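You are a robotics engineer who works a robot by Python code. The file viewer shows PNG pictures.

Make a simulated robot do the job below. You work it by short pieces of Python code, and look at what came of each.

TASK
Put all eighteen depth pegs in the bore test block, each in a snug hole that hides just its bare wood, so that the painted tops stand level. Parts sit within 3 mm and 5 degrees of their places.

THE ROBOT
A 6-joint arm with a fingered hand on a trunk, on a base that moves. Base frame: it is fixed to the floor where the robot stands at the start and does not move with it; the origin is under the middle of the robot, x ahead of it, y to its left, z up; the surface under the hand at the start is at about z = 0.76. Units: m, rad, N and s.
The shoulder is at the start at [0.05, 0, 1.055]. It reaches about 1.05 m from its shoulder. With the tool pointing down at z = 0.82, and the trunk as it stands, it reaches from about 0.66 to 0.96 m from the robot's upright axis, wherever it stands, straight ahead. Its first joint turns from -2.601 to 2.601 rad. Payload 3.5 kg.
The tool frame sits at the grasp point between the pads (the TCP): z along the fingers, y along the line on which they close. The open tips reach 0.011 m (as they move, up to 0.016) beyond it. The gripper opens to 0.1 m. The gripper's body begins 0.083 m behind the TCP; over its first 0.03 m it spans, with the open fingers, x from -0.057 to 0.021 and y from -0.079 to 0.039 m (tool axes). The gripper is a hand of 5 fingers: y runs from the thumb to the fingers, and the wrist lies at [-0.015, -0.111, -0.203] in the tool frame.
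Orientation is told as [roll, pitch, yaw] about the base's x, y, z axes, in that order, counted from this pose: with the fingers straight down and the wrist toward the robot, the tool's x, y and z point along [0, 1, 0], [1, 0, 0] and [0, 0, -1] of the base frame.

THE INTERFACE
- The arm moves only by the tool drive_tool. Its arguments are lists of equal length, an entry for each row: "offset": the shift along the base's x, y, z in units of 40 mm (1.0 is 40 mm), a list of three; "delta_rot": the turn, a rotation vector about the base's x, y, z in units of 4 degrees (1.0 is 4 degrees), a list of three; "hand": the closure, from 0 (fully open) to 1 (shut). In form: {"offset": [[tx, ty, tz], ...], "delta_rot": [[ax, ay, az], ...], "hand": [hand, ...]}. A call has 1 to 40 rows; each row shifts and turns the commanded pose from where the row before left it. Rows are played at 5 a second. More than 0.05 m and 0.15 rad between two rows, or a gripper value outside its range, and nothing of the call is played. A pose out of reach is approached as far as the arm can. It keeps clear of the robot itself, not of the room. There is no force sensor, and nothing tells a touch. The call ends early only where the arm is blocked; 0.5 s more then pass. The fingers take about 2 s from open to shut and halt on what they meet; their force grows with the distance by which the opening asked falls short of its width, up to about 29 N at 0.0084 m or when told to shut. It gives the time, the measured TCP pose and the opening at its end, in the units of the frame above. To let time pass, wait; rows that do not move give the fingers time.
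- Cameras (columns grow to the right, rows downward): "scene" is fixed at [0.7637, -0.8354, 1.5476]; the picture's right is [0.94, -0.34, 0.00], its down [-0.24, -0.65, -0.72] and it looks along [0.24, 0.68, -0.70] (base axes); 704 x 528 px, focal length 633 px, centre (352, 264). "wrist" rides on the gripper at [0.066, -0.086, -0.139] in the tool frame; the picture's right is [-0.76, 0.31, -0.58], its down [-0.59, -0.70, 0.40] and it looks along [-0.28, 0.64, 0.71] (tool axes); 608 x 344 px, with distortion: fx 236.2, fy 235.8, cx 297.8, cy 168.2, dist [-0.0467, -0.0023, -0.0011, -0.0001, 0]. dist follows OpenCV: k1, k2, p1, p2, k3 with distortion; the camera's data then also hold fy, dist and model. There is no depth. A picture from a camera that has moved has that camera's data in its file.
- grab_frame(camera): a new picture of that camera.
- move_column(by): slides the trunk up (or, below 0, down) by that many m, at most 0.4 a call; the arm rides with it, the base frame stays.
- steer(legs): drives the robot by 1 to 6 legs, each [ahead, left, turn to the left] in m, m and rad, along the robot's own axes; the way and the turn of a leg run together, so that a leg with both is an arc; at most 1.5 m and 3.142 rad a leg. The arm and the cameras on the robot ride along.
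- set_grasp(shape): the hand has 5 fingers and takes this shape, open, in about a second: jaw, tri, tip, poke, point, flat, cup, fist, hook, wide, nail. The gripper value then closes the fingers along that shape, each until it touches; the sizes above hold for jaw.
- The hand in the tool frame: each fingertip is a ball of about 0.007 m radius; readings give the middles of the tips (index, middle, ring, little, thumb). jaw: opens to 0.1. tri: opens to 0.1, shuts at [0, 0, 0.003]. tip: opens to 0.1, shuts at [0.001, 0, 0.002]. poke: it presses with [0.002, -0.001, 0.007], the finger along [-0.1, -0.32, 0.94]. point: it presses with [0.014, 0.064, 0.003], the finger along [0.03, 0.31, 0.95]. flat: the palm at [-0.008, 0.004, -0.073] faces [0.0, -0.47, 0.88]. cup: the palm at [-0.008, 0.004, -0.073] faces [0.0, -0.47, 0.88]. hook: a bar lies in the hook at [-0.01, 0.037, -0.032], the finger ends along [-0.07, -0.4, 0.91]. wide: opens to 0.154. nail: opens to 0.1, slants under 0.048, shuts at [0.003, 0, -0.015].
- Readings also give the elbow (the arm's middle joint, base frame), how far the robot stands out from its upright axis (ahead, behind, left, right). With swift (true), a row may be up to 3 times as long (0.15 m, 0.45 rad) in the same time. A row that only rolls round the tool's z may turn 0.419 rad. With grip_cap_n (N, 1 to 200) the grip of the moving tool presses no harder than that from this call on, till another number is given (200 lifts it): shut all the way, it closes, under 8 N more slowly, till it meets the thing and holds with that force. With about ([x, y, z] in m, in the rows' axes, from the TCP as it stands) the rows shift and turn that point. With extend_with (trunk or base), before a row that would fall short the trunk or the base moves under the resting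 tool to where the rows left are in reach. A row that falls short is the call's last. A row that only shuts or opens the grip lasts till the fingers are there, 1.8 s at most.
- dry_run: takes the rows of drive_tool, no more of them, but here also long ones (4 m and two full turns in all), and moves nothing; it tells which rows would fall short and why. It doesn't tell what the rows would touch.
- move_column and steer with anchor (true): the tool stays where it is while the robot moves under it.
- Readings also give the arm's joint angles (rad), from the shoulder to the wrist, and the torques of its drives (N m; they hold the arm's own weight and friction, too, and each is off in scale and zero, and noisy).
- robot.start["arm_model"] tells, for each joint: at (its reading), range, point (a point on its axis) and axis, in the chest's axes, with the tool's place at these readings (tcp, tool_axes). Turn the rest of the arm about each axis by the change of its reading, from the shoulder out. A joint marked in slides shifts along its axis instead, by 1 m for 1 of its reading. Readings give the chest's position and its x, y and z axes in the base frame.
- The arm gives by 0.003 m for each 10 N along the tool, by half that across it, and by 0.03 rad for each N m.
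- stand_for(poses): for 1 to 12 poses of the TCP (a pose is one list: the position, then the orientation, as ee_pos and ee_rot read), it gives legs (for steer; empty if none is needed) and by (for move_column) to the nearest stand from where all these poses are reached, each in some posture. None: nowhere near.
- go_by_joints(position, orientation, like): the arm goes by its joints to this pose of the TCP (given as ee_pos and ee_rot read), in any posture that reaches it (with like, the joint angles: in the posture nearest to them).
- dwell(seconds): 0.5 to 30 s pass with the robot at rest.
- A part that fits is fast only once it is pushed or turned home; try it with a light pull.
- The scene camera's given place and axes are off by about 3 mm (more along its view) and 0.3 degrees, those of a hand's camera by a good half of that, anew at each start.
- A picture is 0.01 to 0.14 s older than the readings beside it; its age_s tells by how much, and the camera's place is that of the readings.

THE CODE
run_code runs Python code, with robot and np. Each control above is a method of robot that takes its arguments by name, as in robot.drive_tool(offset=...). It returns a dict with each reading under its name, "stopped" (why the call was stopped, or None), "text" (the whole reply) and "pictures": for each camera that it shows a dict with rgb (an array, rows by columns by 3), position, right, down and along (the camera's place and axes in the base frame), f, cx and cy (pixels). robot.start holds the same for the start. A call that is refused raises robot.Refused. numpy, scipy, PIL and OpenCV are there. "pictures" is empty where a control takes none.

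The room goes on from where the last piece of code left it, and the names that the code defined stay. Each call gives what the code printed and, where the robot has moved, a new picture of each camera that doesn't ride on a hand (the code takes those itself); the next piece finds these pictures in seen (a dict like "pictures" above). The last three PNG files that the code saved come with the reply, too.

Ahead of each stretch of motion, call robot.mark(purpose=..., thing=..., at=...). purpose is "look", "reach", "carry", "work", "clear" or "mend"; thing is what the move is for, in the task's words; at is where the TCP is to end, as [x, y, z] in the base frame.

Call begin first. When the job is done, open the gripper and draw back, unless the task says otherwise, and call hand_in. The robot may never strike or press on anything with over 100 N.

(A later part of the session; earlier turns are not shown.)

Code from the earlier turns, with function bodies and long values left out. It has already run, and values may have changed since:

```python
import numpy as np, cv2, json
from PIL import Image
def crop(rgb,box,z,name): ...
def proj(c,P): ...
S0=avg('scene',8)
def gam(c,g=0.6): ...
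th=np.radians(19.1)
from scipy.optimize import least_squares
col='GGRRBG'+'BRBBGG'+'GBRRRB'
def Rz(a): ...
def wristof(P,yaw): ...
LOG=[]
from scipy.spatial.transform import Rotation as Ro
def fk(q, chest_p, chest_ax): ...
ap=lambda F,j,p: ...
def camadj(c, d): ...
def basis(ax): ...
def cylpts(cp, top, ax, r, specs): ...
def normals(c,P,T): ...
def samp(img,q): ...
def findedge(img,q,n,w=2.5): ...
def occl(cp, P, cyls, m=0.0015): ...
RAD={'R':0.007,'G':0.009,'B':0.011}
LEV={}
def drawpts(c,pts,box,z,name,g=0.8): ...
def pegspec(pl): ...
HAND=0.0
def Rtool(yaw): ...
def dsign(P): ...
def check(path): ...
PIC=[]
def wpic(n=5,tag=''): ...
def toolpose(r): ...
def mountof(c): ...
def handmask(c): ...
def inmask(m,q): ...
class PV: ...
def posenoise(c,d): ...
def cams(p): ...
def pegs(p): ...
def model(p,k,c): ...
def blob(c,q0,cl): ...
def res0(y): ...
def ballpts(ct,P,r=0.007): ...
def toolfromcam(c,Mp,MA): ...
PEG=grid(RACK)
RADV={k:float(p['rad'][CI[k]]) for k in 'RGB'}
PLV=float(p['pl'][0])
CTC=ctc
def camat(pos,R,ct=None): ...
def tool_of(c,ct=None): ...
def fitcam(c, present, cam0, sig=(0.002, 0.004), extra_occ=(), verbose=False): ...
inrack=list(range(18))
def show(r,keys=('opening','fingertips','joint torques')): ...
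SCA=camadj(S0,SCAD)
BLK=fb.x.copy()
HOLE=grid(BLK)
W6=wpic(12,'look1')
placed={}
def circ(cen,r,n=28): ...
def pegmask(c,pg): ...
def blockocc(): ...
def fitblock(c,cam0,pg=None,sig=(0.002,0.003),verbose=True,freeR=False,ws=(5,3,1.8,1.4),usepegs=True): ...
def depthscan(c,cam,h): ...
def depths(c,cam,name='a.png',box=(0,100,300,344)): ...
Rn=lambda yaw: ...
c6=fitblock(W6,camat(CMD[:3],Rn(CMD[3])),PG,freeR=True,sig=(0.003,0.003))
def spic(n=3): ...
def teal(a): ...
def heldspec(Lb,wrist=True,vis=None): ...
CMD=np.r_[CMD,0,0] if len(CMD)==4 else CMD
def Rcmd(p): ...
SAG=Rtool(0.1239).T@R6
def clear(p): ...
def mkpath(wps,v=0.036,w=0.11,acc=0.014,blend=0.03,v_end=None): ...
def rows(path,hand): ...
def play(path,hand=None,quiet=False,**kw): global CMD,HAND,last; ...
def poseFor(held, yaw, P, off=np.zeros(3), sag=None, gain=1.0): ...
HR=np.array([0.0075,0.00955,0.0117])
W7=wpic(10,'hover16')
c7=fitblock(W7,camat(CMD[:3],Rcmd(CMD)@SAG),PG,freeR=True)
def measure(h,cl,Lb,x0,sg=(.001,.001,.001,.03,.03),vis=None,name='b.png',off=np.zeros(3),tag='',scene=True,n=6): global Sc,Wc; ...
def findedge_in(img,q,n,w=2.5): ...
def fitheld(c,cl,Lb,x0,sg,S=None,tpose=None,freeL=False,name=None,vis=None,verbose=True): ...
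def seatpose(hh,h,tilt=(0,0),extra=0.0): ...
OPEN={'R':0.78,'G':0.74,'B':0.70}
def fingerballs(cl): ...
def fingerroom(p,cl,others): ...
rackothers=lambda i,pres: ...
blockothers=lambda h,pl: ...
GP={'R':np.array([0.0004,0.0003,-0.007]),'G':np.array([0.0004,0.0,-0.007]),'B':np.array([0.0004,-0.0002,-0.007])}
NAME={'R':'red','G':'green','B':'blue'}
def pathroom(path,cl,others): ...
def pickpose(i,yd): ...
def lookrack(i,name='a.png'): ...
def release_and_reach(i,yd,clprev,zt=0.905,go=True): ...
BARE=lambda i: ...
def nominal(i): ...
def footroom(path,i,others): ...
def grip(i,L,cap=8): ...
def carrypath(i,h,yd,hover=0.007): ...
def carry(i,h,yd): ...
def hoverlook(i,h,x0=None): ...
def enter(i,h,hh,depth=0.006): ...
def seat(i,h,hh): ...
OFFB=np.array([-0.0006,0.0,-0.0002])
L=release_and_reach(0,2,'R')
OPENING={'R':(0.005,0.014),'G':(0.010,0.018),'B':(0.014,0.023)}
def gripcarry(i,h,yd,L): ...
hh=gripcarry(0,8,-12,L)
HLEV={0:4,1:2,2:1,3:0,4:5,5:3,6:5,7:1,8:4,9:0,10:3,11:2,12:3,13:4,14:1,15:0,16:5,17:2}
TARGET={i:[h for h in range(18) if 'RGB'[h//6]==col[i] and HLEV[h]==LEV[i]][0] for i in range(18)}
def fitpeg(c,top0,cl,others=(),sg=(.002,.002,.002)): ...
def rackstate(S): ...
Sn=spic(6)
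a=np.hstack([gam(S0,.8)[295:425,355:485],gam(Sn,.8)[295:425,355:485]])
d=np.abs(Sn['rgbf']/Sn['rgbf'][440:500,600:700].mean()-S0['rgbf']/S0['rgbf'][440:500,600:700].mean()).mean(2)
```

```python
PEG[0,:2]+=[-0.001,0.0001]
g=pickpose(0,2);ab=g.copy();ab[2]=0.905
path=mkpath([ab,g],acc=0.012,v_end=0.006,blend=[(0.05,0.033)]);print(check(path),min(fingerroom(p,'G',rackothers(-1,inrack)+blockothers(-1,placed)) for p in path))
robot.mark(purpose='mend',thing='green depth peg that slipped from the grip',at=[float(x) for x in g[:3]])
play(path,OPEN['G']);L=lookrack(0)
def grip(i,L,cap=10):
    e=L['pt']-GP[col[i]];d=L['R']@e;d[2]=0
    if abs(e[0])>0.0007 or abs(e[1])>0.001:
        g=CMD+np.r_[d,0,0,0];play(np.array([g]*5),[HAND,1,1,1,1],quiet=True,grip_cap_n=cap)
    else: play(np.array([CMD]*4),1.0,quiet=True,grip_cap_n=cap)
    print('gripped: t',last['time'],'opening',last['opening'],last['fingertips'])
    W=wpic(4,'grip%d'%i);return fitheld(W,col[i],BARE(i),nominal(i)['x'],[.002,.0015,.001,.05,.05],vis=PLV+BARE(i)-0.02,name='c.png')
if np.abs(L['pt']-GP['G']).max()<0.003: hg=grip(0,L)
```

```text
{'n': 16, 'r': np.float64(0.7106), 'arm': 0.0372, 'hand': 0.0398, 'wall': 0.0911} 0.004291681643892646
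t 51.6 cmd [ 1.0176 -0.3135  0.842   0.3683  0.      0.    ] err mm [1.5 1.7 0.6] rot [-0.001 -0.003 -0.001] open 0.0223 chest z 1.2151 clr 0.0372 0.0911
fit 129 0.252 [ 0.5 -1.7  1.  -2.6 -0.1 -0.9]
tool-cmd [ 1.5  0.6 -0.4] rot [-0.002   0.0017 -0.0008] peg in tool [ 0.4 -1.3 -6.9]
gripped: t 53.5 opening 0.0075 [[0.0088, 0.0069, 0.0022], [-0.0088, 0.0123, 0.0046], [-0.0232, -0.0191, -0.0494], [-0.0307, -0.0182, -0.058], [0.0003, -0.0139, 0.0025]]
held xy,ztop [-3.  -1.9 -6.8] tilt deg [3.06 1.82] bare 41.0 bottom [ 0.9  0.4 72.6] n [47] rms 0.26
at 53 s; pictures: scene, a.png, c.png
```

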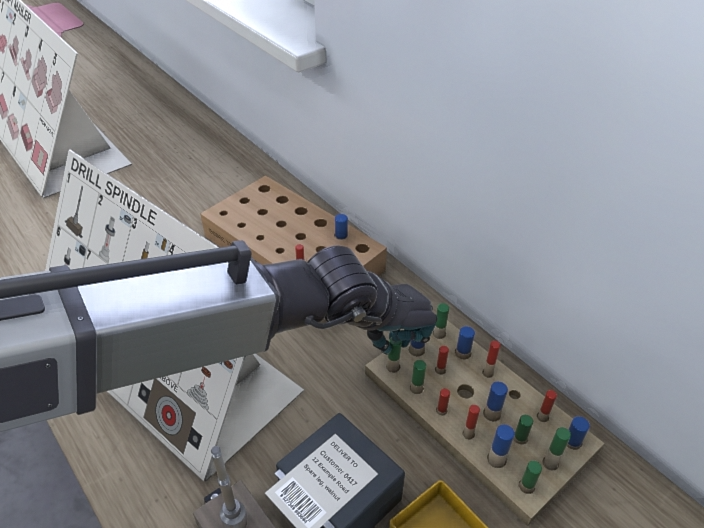

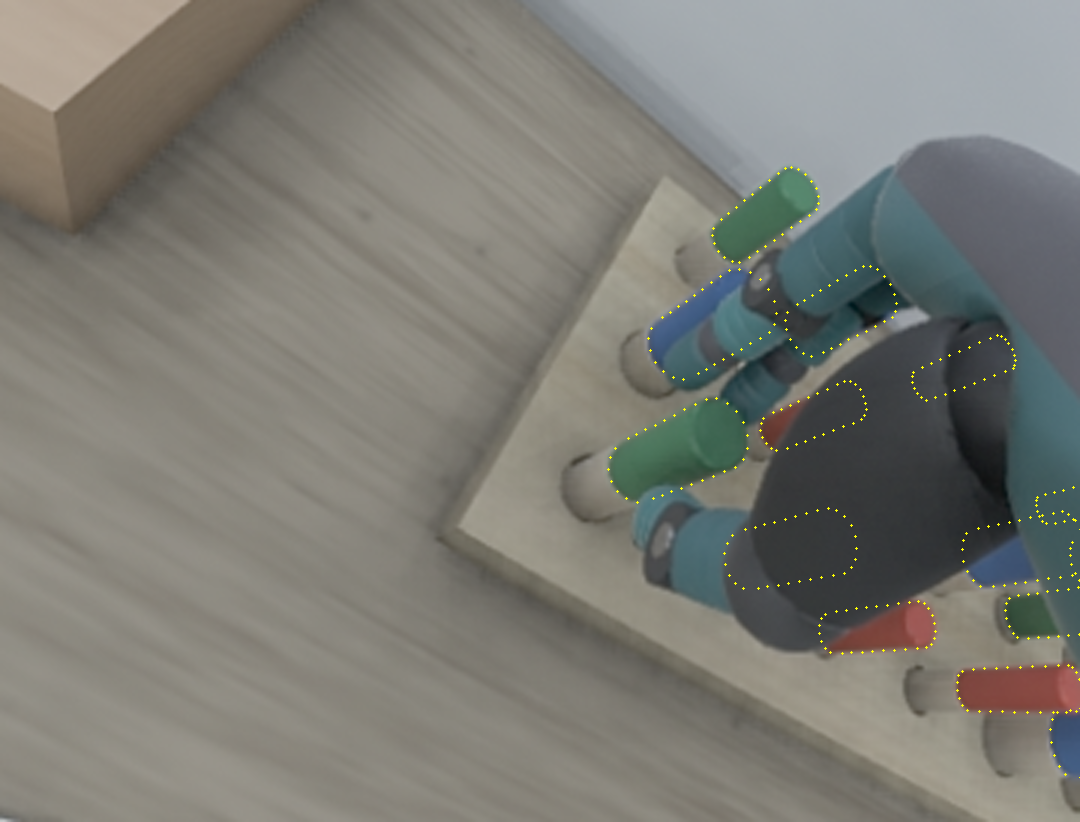

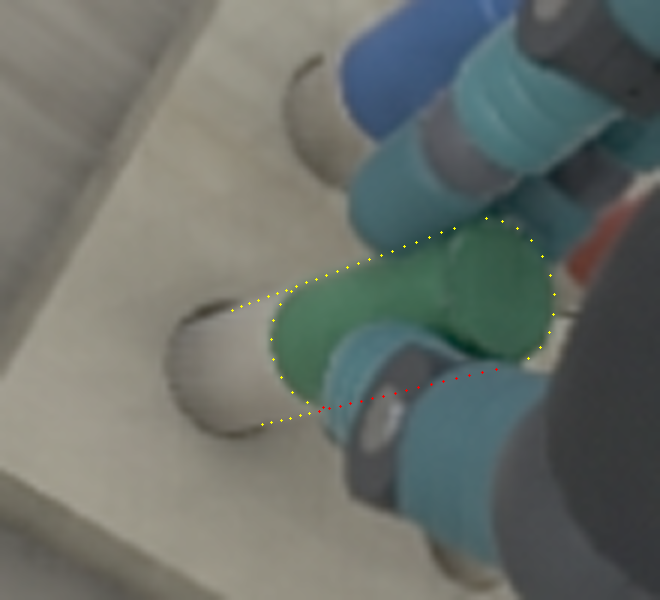

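```python
robot.mark(purpose='carry',thing='green depth peg',at=[float(x) for x in HOLE[8]+[0,0,0.032]])
path=np.array([CMD+[0,0,z,0,0,0] for z in(0.002,0.007,0.015,0.025,0.035,0.042,0.045)])
play(path);show(last)
Wg=wpic(4,'lift0');hg2=fitheld(Wg,'G',BARE(0),hg['x'],[.002,.0015,.001,.05,.05],name='c.png')
```

```text
t 55.2 cmd [ 1.0161 -0.3142  0.887   0.3683  0.      0.    ] err mm [-0.5  0.4  2.1] rot [-0.001 -0.003 -0.001] open 0.0116 chest z 1.2151 clr 0.0372 0.1244
opening 0.0116
fingertips [[0.008, 0.0077, 0.0022], [-0.0088, 0.0123, 0.0046], [-0.0229, -0.02, -0.0543], [-0.0326, -0.0172, -0.0621], [0.0003, -0.0139, 0.0025]]
joint torques [-0.73, 12.15, -0.15, -5.8, 0.22, 0.57, 0.08]
held xy,ztop [-3.3 -1.7 -6.8] tilt deg [5.28 0.83] bare 41.0 bottom [ 3.4 -0.7 72.5] n [60] rms 0.24
at 55 s; pictures: scene, c.png
```

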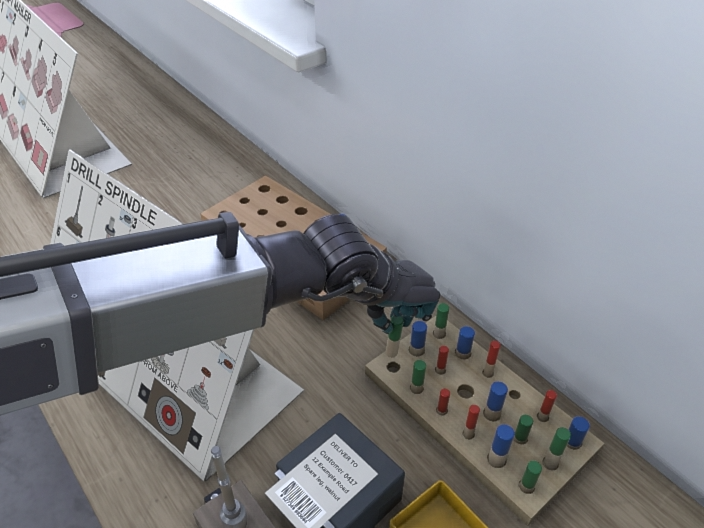

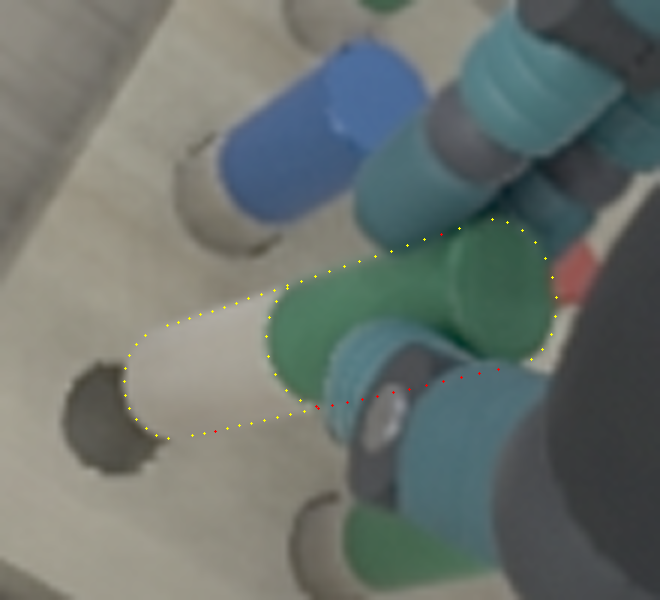

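```python
def footroom(path,i,others,b=None):
    full=np.vstack([CMD,path]);fine=np.vstack([full[:-1]*(1-t)+full[1:]*t for t in(0.25,0.5,0.75,1)]);m=0.05;b=nominal(i)['bot'] if b is None else b
    for p in fine:
        f_=p[:3]+Rcmd(p)@b
        for x,y,zt,r in others: m=min(m,np.hypot(max(np.hypot(f_[0]-x,f_[1]-y)-r-RADV[col[i]],0),max(f_[2]-zt,0)))
    return m
def carrypath(i,h,yd,held,gain,hover=0.008):
    g=poseFor(held,th+np.radians(yd),HOLE[h]+[0,0,hover],OFFB,gain=gain)
    oth=rackothers(i,inrack)+blockothers(h,placed);Lz=held['bot'][2]
    for zf in np.arange(0.838,0.90,0.004):
        zt=zf+Lz;up=CMD.copy();up[2]=zt;ab=g.copy();ab[2]=zt
        path=mkpath([up,ab,g],acc=0.008,v_end=0.006,blend=[(min(0.04,zt-CMD[2]-0.025),0.04),(0.04,max(zt-g[2]-0.008,0.004))])
        ck=check(path)
        if footroom(path,i,oth,held['bot'])>0.013 and ck['arm']>0.025: break
    print('carry foot z',round(zf,3),ck,'foot room',round(footroom(path,i,oth,held['bot']),4));return path,g
def carry(i,h,yd,held,gain=0.0):
    path,g=carrypath(i,h,yd,held,gain)
    robot.mark(purpose='carry',thing='%s depth peg'%NAME[col[i]],at=[float(x) for x in g[:3]-[0,0,BARE(i)+0.008]])
    play(path);print('opening',last['opening'],[last['fingertips'][k] for k in(0,1,4)])
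    assert last['opening']>0.003,'empty hand'
    inrack.remove(i)
    return hoverlook(i,h,held['x'])
hh=carry(0,8,-12,hg2,0.85)
```

```text
carry foot z 0.87 {'n': 18, 'r': np.float64(0.7261), 'arm': 0.0646, 'hand': 0.0377, 'wall': 0.0873} foot room 0.0149
t 59.3 cmd [ 0.9383  0.0256  0.8969  0.1239 -0.079   0.0093] err mm [ 2.5 -1.   1.1] rot [ 0.    -0.002  0.001] open 0.007 chest z 1.2144 clr 0.0646 0.0873
opening 0.007 [[0.009, 0.0064, 0.0016], [-0.0098, 0.0121, 0.0047], [-0.0002, -0.0132, 0.0031]]
blockfit 270 0.229 [ 0.87  0.4   1.14  0.92 -1.45  0.66]
held xy,ztop [-4.  -0.5 -6.3] tilt deg [3.69 0.37] bare 41.0 bottom [ 0.7  0.  73.2] n [60, 34] rms 0.22
tool-cmd [ 0.3 -0.9 -0.7] rot [0.0017 0.0002 0.0006] | foot-hole [ 1.88 -3.34  7.02] lean deg [0.18 0.72] top over block 86.7
at 59 s; pictures: scene, b.png
```

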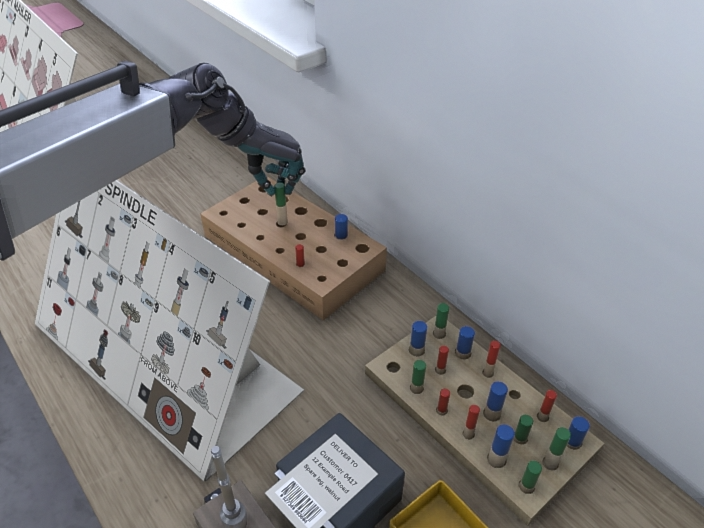

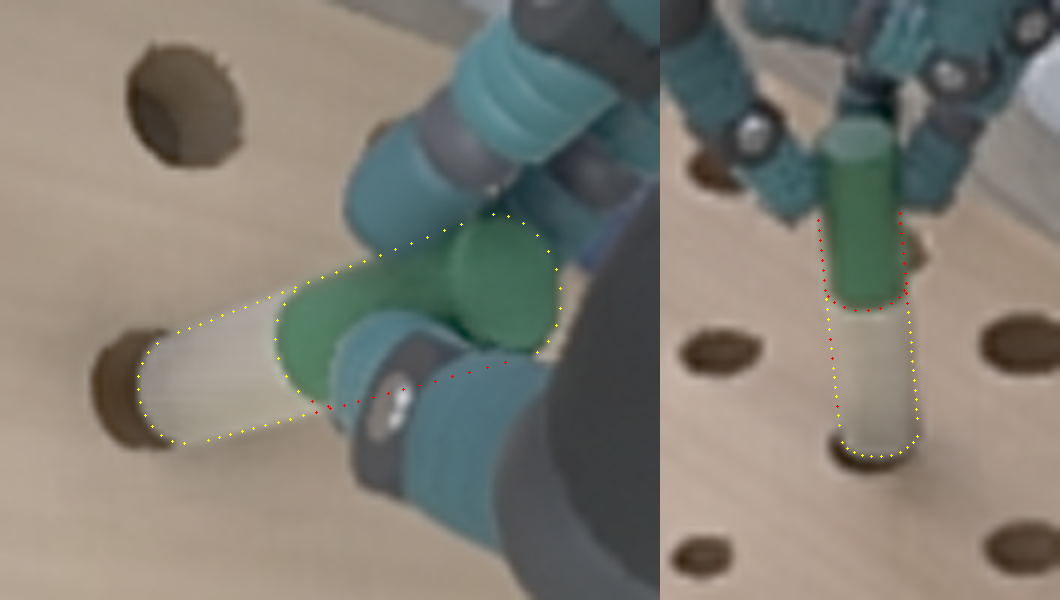

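```python
def teal(a): return ((a[...,1]>1.15*a[...,0])&(a[...,2]>1.15*a[...,0])&(a[...,2]>0.93*a[...,1])&(a[...,2]<1.25*a[...,1]))
import inspect
def centre(i,h,hh,z=0.004):
    e=hh['err'];g=CMD+np.r_[-e[0],-e[1],min(z-e[2],0),0,0,0];play(mkpath([g],v=0.004,acc=0.005),quiet=True)
    return measure(h,col[i],BARE(i),hh['x'],sg=(.0015,.001,.001,.03,.03),off=hh['off'],tag='centre%d'%h,n=8)
def enter(i,h,hh,depth=0.006):
    e=hh['err'];g=CMD+np.r_[-e[0],-e[1],0,0,0,0];D=e[2]+depth;zs=(0.1,0.33,0.62,0.87,1.0) if e[2]>0.0055 else (0.04,0.25,0.58,0.86,1.0)
    play(np.array([g+[0,0,-z*D,0,0,0] for z in zs]),quiet=True)
    h2=measure(h,col[i],BARE(i),hh['x'],vis=PLV+BARE(i)-depth-0.006,off=hh['off'],name='c.png',tag='in%d'%h)
    h2['ok']=h2['err'][2]<-0.0035 and np.hypot(*h2['err'][:2])<0.0022 and abs(h2['x'][2]-hh['x'][2])<0.0022
    print('entered' if h2['ok'] else 'NOT ENTERED');return h2
def seat(i,h,hh):
    tilt=CMD[4:6].copy();lean=np.hypot(*hh['axw'][:2]);allow=0.0007/BARE(i)
    if lean>allow+0.005: tilt+=np.cross(hh['axw'],[0,0,1.])[:2]*(1-allow/lean*0.5)
    g=seatpose(hh,h,tilt=tilt,extra=0.0003);play(mkpath([g],v=0.011,acc=0.007))
    h3=measure(h,col[i],BARE(i),hh['x'],vis=0.036,off=hh['off'],name='a.png',tag='seat%d'%h);placed[h]=i
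    h3['top_over']=(h3['t']+h3['R']@h3['top']-HOLE[h])[2];return h3
def insert(i,h,hh):
    for k in range(2):
        if np.hypot(*hh['err'][:2])>(0.002 if k==0 else 0.0015): hh=centre(i,h,hh)
    assert np.hypot(*hh['err'][:2])<0.002
    h2=enter(i,h,hh)
    return seat(i,h,h2) if h2['ok'] else h2
h3_=insert(0,8,hh)
```

```text
blockfit 264 0.223 [-0.4  -0.31 -0.8  -0.25 -2.01  0.09]
held xy,ztop [-4.  -0.5 -6.2] tilt deg [3.68 0.52] bare 41.0 bottom [ 0.7  0.2 73.3] n [59, 32] rms 0.2
tool-cmd [-0.4  0.  -0.5] rot [0.0012 0.0016 0.0005] | foot-hole [-0.57  0.84  4.06] lean deg [0.1  0.74] top over block 83.7
blockfit 270 0.24 [-0.95  0.23  0.64  0.77 -2.15  0.51]
held xy,ztop [-4.1 -0.5 -6. ] tilt deg [3.5  0.58] bare 41.0 bottom [ 0.4  0.3 73.5] n [46, 26] rms 0.22
tool-cmd [-0.6  0.7 -1.9] rot [0.002  0.0009 0.0009] | foot-hole [ 0.02  0.41 -7.46] lean deg [-0.02  0.87] top over block 72.2
entered
t 63.1 cmd [ 0.937   0.0266  0.8506  0.1239 -0.079   0.0093] err mm [ 1.6  0.4 -0.2] rot [ 0.    -0.002  0.001] open 0.0069 chest z 1.2144 clr 0.029 0.0877
blockfit 256 0.264 [ 1.71 -0.85 -0.16 -0.57 -4.02  0.32]
held xy,ztop [-4.7 -0.5 -6.2] tilt deg [4.71 0.26] bare 41.0 bottom [ 1.3 -0.1 73.1] n [37, 38] rms 0.2
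tool-cmd [ 0.2  0.6 -0.8] rot [0.0025 0.0031 0.0008] | foot-hole [  0.07  -0.22 -39.41] lean deg [ 0.57 -0.31] top over block 40.2
at 63 s; pictures: scene, b.png, c.png, a.png
```

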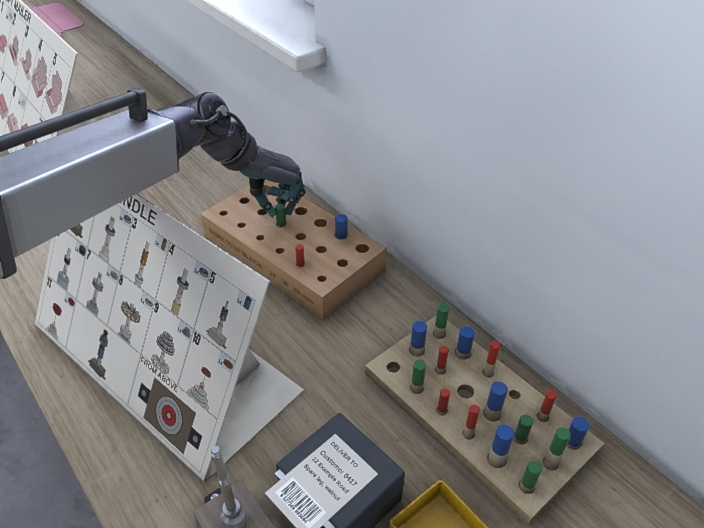

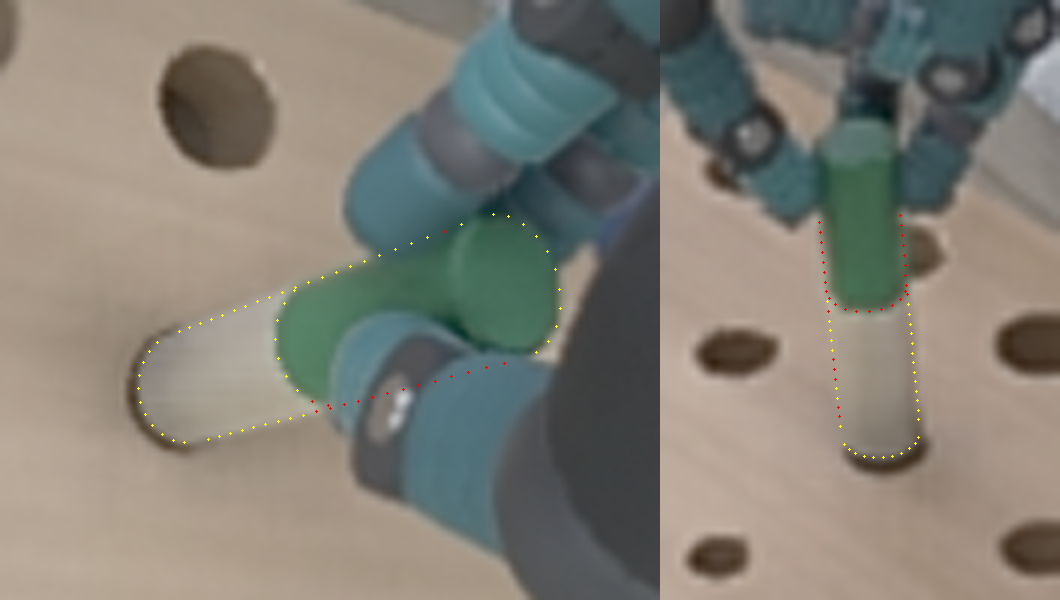

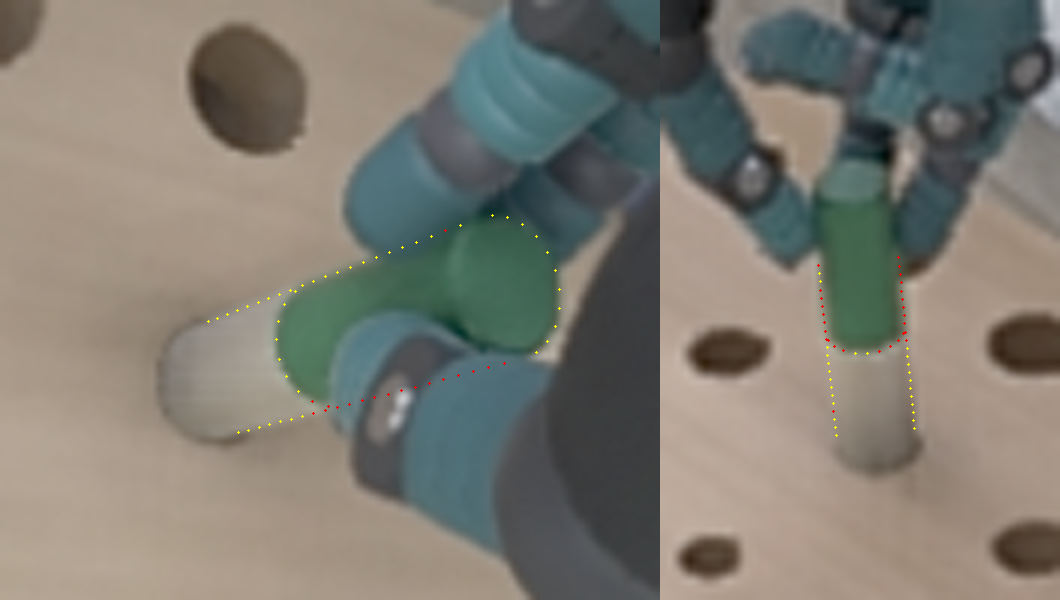

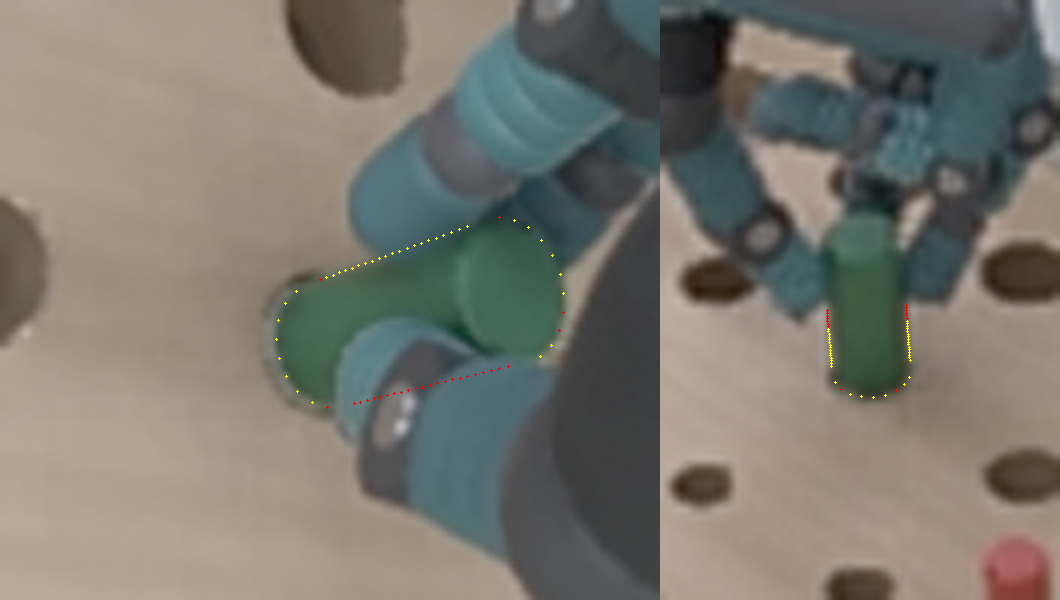

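```python
GP['G']=np.array([0.0013,0.0,-0.007]);GP['B']=np.array([0.0012,-0.0002,-0.007]);GP['R']=np.array([0.0004,0.0012,-0.007])
OFFR=np.array([0.0006,0.0,-0.0004]);OFFB=np.array([-0.0002,-0.0002,-0.0004])
L=release_and_reach(11,-36,'G')
if np.abs(L['pt']-GP['G']).max()<0.003: hg=grip(11,L,cap=8)
```

```text
{'n': 24, 'r': np.float64(0.7411), 'arm': 0.029, 'hand': 0.0856, 'wall': 0.0663} finger room 0.0043
t 70.5 cmd [ 1.1553 -0.5291  0.8479 -0.295   0.      0.    ] err mm [ 1.6  1.4 -1.3] rot [ 0.001 -0.004  0.001] open 0.0277 chest z 1.2159 clr 0.029 0.0663
fit 234 0.321 [-0.6 -1.5  0.9  1.3 -2.8  0.8]
tool-cmd [ 2.5  1.  -1. ] rot [ 0.0029 -0.0004  0.0013] peg in tool [-0.2 -1.5 -7.6]
gripped: t 72.6 opening 0.0099 [[0.0095, 0.0144, 0.0043], [-0.0086, 0.0094, 0.0025], [-0.0231, -0.0194, -0.0486], [-0.0308, -0.0182, -0.0579], [-0.0012, -0.0121, 0.0029]]
held xy,ztop [ 3.5  0.3 -6.4] tilt deg [-2.29 -1.66] bare 47.0 bottom [ 0.4 -2.  79.1] n [47] rms 0.24
at 73 s; pictures: scene, a.png, c.png
```

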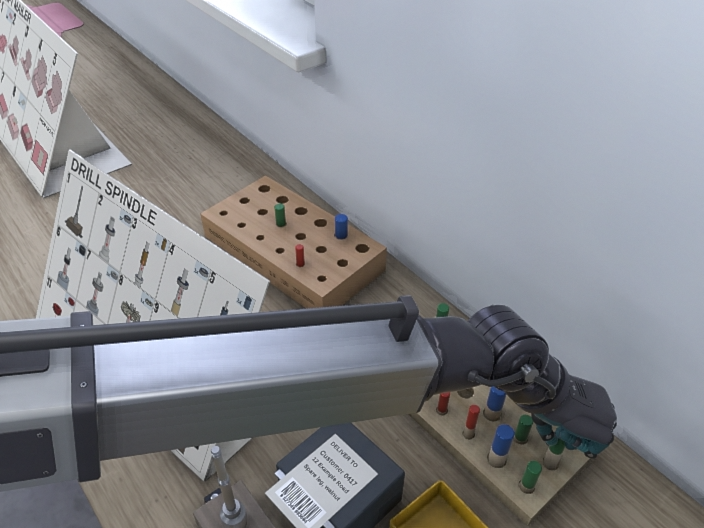

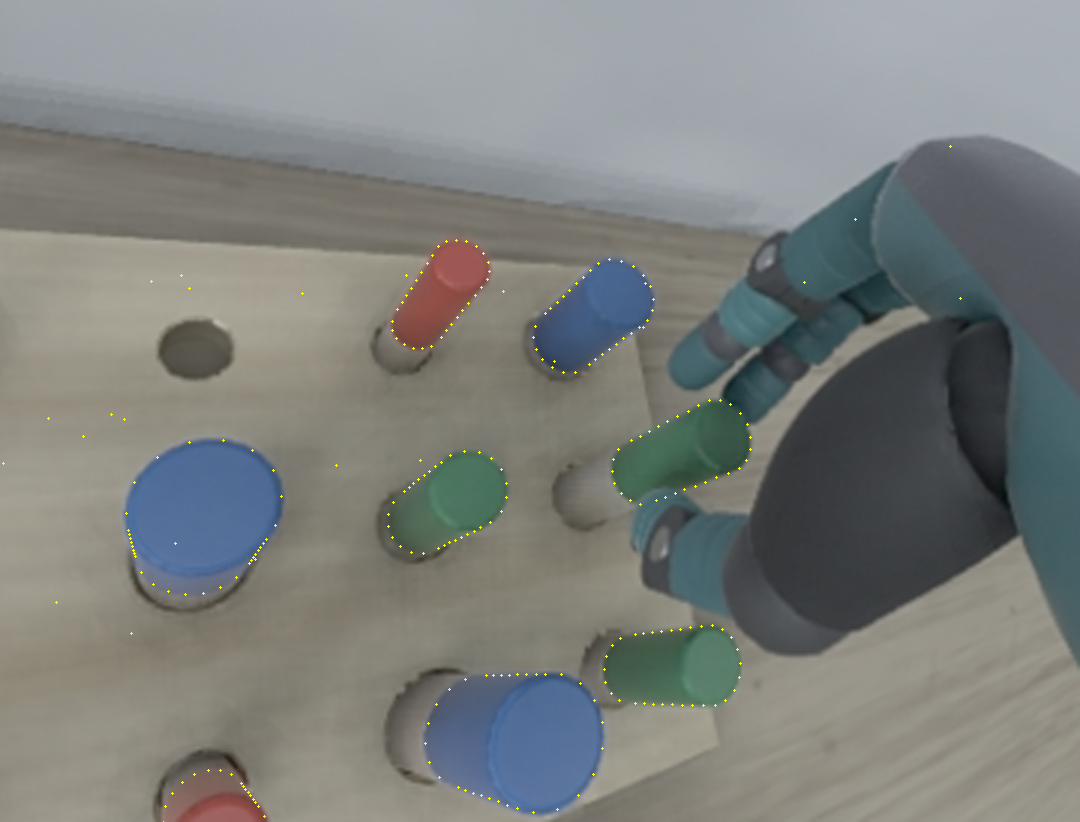

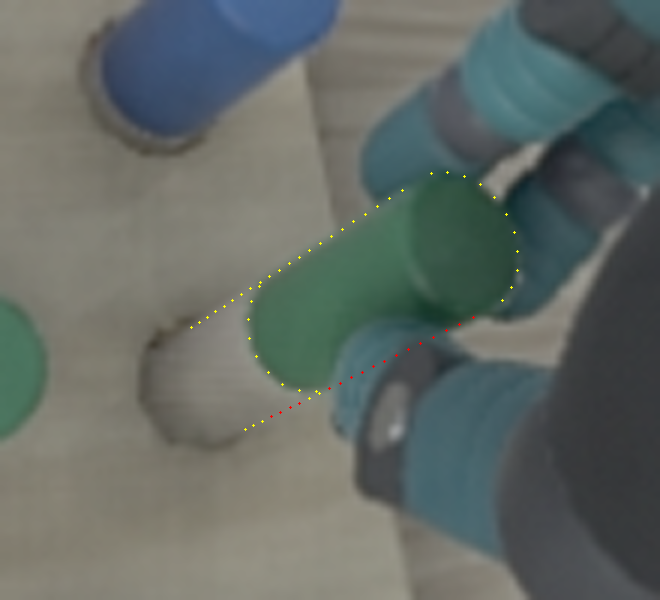

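```python
_proj=proj
def proj(c,P):
    q=_proj(c,P)
    if 'dist' in c:
        d=np.atleast_2d(np.array(P,float))-c['position'];bad=d@c['along']<0.45*np.linalg.norm(d,axis=1);q[bad]=q[bad]*0-500-np.arange(bad.sum())[:,None]*0+d[bad][:,:2]*100
    return q
hh=carry(11,6,-34,hg,0.6)
```

```text
carry foot z 0.87 {'n': 28, 'r': np.float64(0.7676), 'arm': 0.0677, 'hand': 0.1137, 'wall': 0.0684} foot room 0.0138
t 79.4 cmd [ 0.8889  0.109   0.9037 -0.2601  0.0205 -0.0185] err mm [ 0.9  1.4 -0.1] rot [ 0.001  0.    -0.007] open 0.0086 chest z 1.2145 clr 0.0677 0.0684
opening 0.0086 [[0.0095, 0.0144, 0.0043], [-0.0086, 0.0083, 0.0043], [-0.0004, -0.0121, 0.0035]]
blockfit 72 0.192 [-1.56  0.44  0.97 -1.93  0.08  3.03]
held xy,ztop [ 3.7  0.4 -6.9] tilt deg [-1.16 -2.29] bare 47.0 bottom [ 2.1 -2.8 78.6] n [64, 39] rms 0.18
tool-cmd [-0.5  0.5 -2.3] rot [ 0.0015  0.0003 -0.0033] | foot-hole [-0.61  2.66  6.58] lean deg [ 1.03 -0.56] top over block 92.2
at 79 s; pictures: scene, b.png
```

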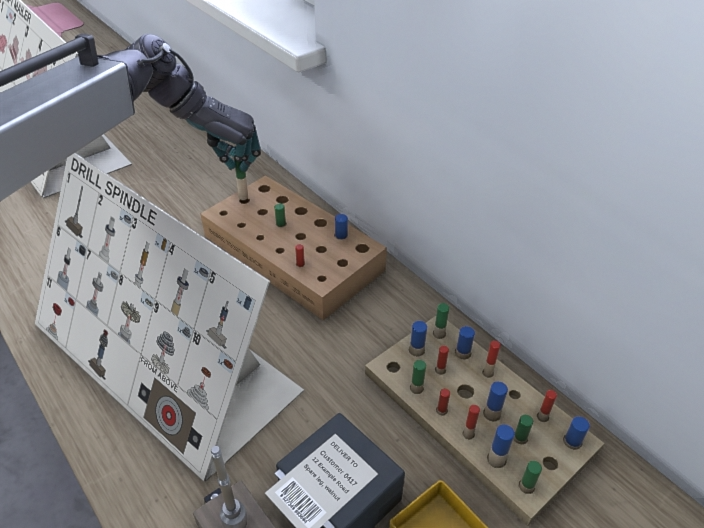

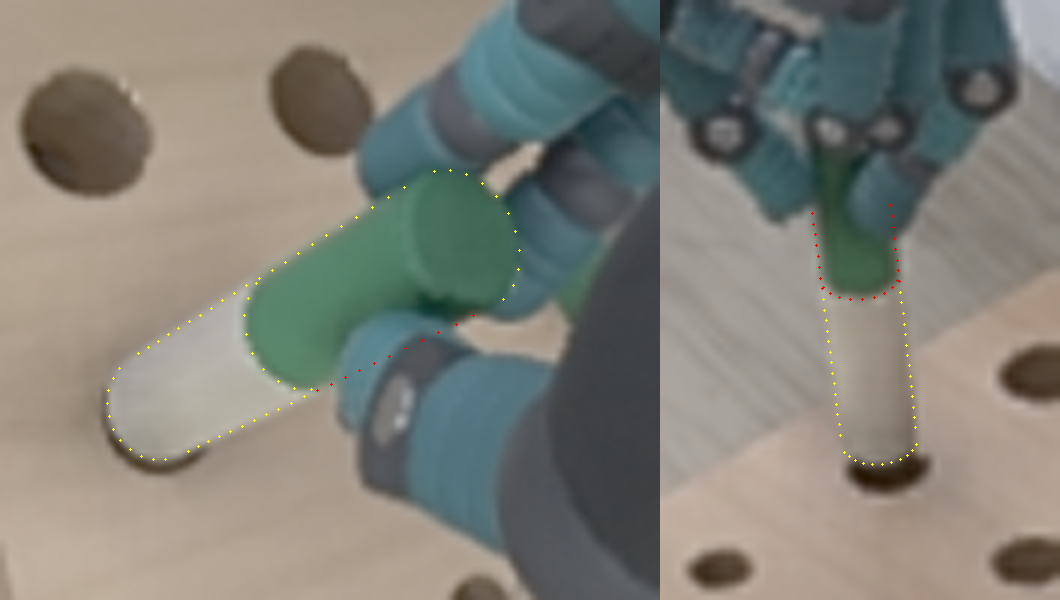

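```python
e1b=np.array([np.cos(BLK[3]),np.sin(BLK[3]),0]);e2b=np.array([-np.sin(BLK[3]),np.cos(BLK[3]),0]);cb=BLK[:3]
def outline(dims):
    P=[];T=[];I=[]
    for k,(n_,t_,ext) in enumerate(((-e1b,e2b,0.148),(e1b,e2b,0.148),(-e2b,e1b,0.073),(e2b,e1b,0.073))):
        s_=np.arange(-ext,ext+1e-6,0.007)[:,None];P.append(cb+n_*dims[k]+t_*s_);T.append(np.tile(t_,(len(s_),1)));I+=[k]*len(s_)
    return np.vstack(P),np.vstack(T),np.array(I)
DIMS=np.array([0.08,0.08,0.155,0.155]);acc_={k:[] for k in range(4)}
good=[(W6,c6),(W7,c7),(h3_['W'],h3_['cam'])]+[(c,None) for c in PIC if c['tag'] in('hover4','hover8') and 'cmd' in c['r'] and len(c['r']['cmd'])==6]
sv=dict(placed)
for c,cam in good:
    if cam is None:
        placed.clear();placed[16]=8;cam=fitblock(c,camat(c['r']['cmd'][:3],Rcmd(c['r']['cmd'])@SAG),(np.array([0,0,-.007]),np.array([0,0,-1.]),0.013,0.086),verbose=False);placed.clear();placed.update(sv)
    P,T,I=outline(DIMS);q,n=normals(cam,P,T);e,gq=findedge(c['rgbf'],q,n,3);ok=(gq>5)&~inmask(handmask(c),q)
    P2=outline(DIMS+0.001)[0];sc_=((proj(cam,P2)-q)*n).sum(1);dd=((e-q)*n).sum(1)/sc_
    print(c['tag'],[(round(float(np.median(dd[ok&(I==k)])),2),int((ok&(I==k)).sum())) if (ok&(I==k)).sum()>3 else None for k in range(4)])
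    for k in range(4): acc_[k]+=list(dd[ok&(I==k)])
DIMS=DIMS+np.array([np.median(acc_[k]) for k in range(4)])*0.001;print(DIMS)
```

```text
look1 [None, (0.61, 20), (0.12, 19), None]
hover16 [None, (0.53, 33), (0.89, 7), None]
seat8 [(0.09, 25), (0.62, 22), (1.56, 10), (-0.13, 21)]
hover4 [(0.09, 16), (0.5, 30), (0.41, 13), None]
hover8 [(-0.06, 43), (0.54, 24), (0.48, 8), (-0.27, 21)]
hover8 [(-0.09, 43), (0.55, 25), (0.58, 7), (-0.21, 21)]
[0.08   0.0805 0.1554 0.1548]
at 79 s; pictures: none, as the robot has not moved
```

```python
PLO={}   # measured offsets of seated pegs (x,y,z)
def seated(h): return HOLE[h]+[0,0,PLV+0.0004]+PLO.get(h,np.zeros(3))
def blockocc(): return [(*seated(h)[:2],HOLE[h,2],HOLE[h,2]+0.04,HR[h//6]) for h in placed]
def blockobs(c,cam,hm,w):
    P=[];T=[];WT=[];oc=blockocc()
    for h in range(18):
        if h in placed:
            a,b=cylpts(cam['position'],seated(h),[0,0,1],RADV['RGB'[h//6]],pegspec(PLV)[:3]);wt=0.55 if h in PLO else 0.22
            ok=~occl(cam['position'],a,[o for o,k in zip(oc,placed) if k!=h])
        else: a,b=circ(HOLE[h],HR[h//6]);ok=~occl(cam['position'],a,oc);wt=1
        P.append(a[ok]);T.append(b[ok]);WT+=[wt]*ok.sum()
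    a,b,I=outline(DIMS);ok=~occl(cam['position'],a,oc,0.003);P.append(a[ok]);T.append(b[ok]);WT+=[0.6]*ok.sum()
    P=np.vstack(P);T=np.vstack(T);WT=np.array(WT);d=P-cam['position'];k=d@cam['along']>0.5*np.linalg.norm(d,axis=1);P,T,WT=P[k],T[k],WT[k]
    q,n=normals(cam,P,T);e,gq=findedge(c['rgbf'],q,n,w);ok=(gq>5)&~inmask(hm,q)
    return P[ok],e[ok],n[ok],WT[ok]
def geo(x):
    ax=-np.array([x[3],x[4],1.]);return np.array([x[0]+x[3]*x[2],x[1]+x[4]*x[2],x[2]]),ax/np.linalg.norm(ax)
def scenemask(a):
    grn=(a[...,1]>1.1*a[...,2])&(a[...,1]>1.2*a[...,0])
    ms=(teal(a)|((a.max(2)<90)&(a.max(2)-a.min(2)<16)&(a[...,2]>=a[...,0]))|((a[...,2]>a[...,0]+2)&(a[...,2]<1.3*a[...,0])&(a.max(2)<125)))&~grn
    return cv2.dilate(cv2.morphologyEx(ms.astype(np.uint8),cv2.MORPH_OPEN,np.ones((3,3),np.uint8)),np.ones((5,5),np.uint8))
def joint(W,S,cl,Lb,x0,sg,t0,R0,vis=None,name=None):
    x0=np.array(x0,float);sg=np.array(sg,float);st=np.array([.0012]*3+[.004]*3);r=RADV[cl]
    pose=lambda y:(t0+y[:3]*st[:3],Ro.from_rotvec(y[3:6]*st[3:]).as_matrix()@R0)
    h0=fitheld(W,cl,Lb,x0,sg,vis=vis,verbose=False);y=np.r_[np.zeros(6),(h0['x']-x0)/sg]
    hm=handmask(W)|pegmask(W,(h0['top'],h0['ax'],r+0.0005,PLV+Lb))
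    mw=np.zeros((344,608),np.uint8);q=proj(CTC,W['r']['fingertips'][4])[0]
    cv2.circle(mw,(int(round(q[0])),int(round(q[1]))),15,1,-1);cv2.line(mw,(int(q[0]),int(q[1])+3),(318,256),1,30);cv2.ellipse(mw,(358,234),(62,44),-52,0,360,1,-1)
    msk=[mw,scenemask(S['rgbf'])];imgs=[W['rgbf'],S['rgbf']]
    def pm(y,k):
        t,R=pose(y);top,ax=geo(x0+y[6:]*sg);cam=CTC if k==0 else S
        if k: top,ax=t+R@top,R@ax
        P,T=cylpts(cam['position'],top,ax,r,heldspec(Lb,k==0,vis));return cam,P,T,top,ax
    for it,w in enumerate((4.5,3,2,1.6,1.3,1.3)):
        Pb,eb,nb,wb=blockobs(W,camat(*pose(y)),hm,w);obs=[]
        for k in(0,1):
            cam,P,T,top,ax=pm(y,k);q,n=normals(cam,P,T);qa=proj(cam,top+((P-top)@ax)[:,None]*ax);n=n*np.sign(((q-qa)*n).sum(1))[:,None]
            e,gq=findedge_in(imgs[k],q,n,min(w,1.8));ok=(gq>3)&~inmask(msk[k],q)
            if k: ok&=(it>=2)&~occl(S['position'],P,blockocc(),0.002)
            obs.append((ok,e,n,np.clip(gq/10,0.4,1)))
        def res(y):
            r_=((proj(camat(*pose(y)),Pb)-eb)*nb).sum(1)/0.35*wb;o=[r_/(1+(r_/2)**2)**.25/1.5]
            for k,(ok,e,n,wt) in enumerate(obs):
                cam,P=pm(y,k)[:2];r_=(((proj(cam,P)-e)*n).sum(1)*wt)[ok]/0.3;o.append(r_/(1+(r_/1.5)**2)**.35/(1.5,2.2)[k])
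            return np.r_[np.concatenate(o),y]
        f=least_squares(res,y);y=f.x
    t,R=pose(y);x=x0+y[6:]*sg;top,ax=geo(x);bot=top-ax*(PLV+Lb)
    print('  fit n',len(Pb),[int(o[0].sum()) for o in obs],'rms %.2f'%(np.std(f.fun[:-11])*.5),'held',np.round(x[:3]*1000,1),'tilt',np.round(np.degrees(x[3:]),1))
    if name:
        q=proj(CTC,pm(y,0)[1]);ok=obs[0][0];i0=drawpts(W,[(q[ok],(255,255,0)),(q[~ok],(255,0,0)),(proj(camat(t,R),Pb),(0,255,255))],(170,140,340,290),4,None,.6)
        q=proj(S,pm(y,1)[1]);ok=obs[1][0];cq=q.mean(0).astype(int);i1=drawpts(S,[(q[ok],(255,255,0)),(q[~ok],(255,0,0))],(cq[0]-25,cq[1]-42,cq[0]+25,cq[1]+33),8,None,.7)
        Image.fromarray(np.hstack([i0,i1])).save(name)
    return dict(x=x,top=top,ax=ax,bot=bot,Lb=Lb,t=t,R=R,cam=camat(t,R),W=W,S=S,nobs=[len(Pb)]+[int(o[0].sum()) for o in obs])
def measure(h,cl,Lb,x0,sg=(.001,.001,.001,.03,.03),vis=None,name='b.png',off=np.zeros(3),tag='',n=6,pics=None):
    W,S=pics or (wpic(n,tag),spic(3));hh=joint(W,S,cl,Lb,x0,sg,CMD[:3]+off,Rcmd(CMD)@SAG,vis,name);t,R=hh['t'],hh['R']
    hh.update(err=t+R@hh['bot']-HOLE[h],axw=R@hh['ax'],off=t-CMD[:3])
    print(tag,'tool-cmd',np.round(hh['off']*1000,1),'| foot-hole',np.round(hh['err']*1000,2),'lean',np.round(np.degrees(hh['axw'][:2]),1),'top over block',round((t+R@hh['top']-HOLE[h])[2]*1000,1))
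    return hh
def survey(S=None):
    # seated pegs from the scene camera, against their holes
    S=S or spic(5);out={}
    for h in placed:
        oth=[o for o,k in zip(blockocc(),placed) if k!=h]
        out[h]=fitpeg(S,HOLE[h]+[0,0,PLV+0.0004],'RGB'[h//6],oth,(.0005,.0005,.004))
    return out
def seat(i,h,hh):
    tilt=CMD[4:6].copy();lean=np.hypot(*hh['axw'][:2]);allow=0.0007/BARE(i)
    if lean>allow+0.005: tilt+=np.cross(hh['axw'],[0,0,1.])[:2]*(1-allow/lean*0.5)
    g=seatpose(hh,h,tilt=tilt,extra=-0.0003);play(mkpath([g],v=0.011,acc=0.007))
    h3=measure(h,col[i],BARE(i),hh['x'],vis=0.036,off=hh['off'],name='a.png',tag='seat%d'%h);placed[h]=i
    h3['top_over']=(h3['t']+h3['R']@h3['top']-HOLE[h])[2];return h3
hh=measure(6,'G',BARE(11),hg['x'],(.002,.0015,.001,.05,.05),off=OFFB,pics=(hh['W'],hh['S']),tag='hover6')
h3_=insert(11,6,hh)
```

```text
fit n 125 [64, 58] rms 0.19 held [ 3.6  0.5 -6.8] tilt [-1.2 -2.3]
hover6 tool-cmd [-0.3  0.7 -2. ] | foot-hole [-0.59  2.78  6.81] lean [ 1.2 -0.6] top over block 92.4
  fit n 131 [64, 57] rms 0.19 held [ 3.6  0.5 -6.8] tilt [-1.  -2.4]
centre6 tool-cmd [-0.   0.3 -1.3] | foot-hole [ 0.22 -0.29  4.64] lean [ 1.3 -0.7] top over block 90.3
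  fit n 124 [51, 41] rms 0.19 held [ 3.8  0.1 -7. ] tilt [-1.9 -2.3]
in6 tool-cmd [ 0.1  1.5 -0.5] | foot-hole [-0.19  0.41 -4.95] lean [1.3 0.2] top over block 80.7
entered
t 83.6 cmd [ 0.8877  0.1059  0.8479 -0.2601  0.0224 -0.0333] err mm [1.8 0.1 1.4] rot [-0.003 -0.005  0.   ] open 0.0081 chest z 1.2146 clr 0.0204 0.1108
  fit n 127 [41, 28] rms 0.19 held [ 4.2  0.1 -6.9] tilt [-1.2 -2.1]
seat6 tool-cmd [0.3 0.3 0.7] | foot-hole [  0.22  -0.03 -46.15] lean [ 0.  -0.6] top over block 39.5
at 84 s; pictures: scene, b.png, c.png, a.png
```

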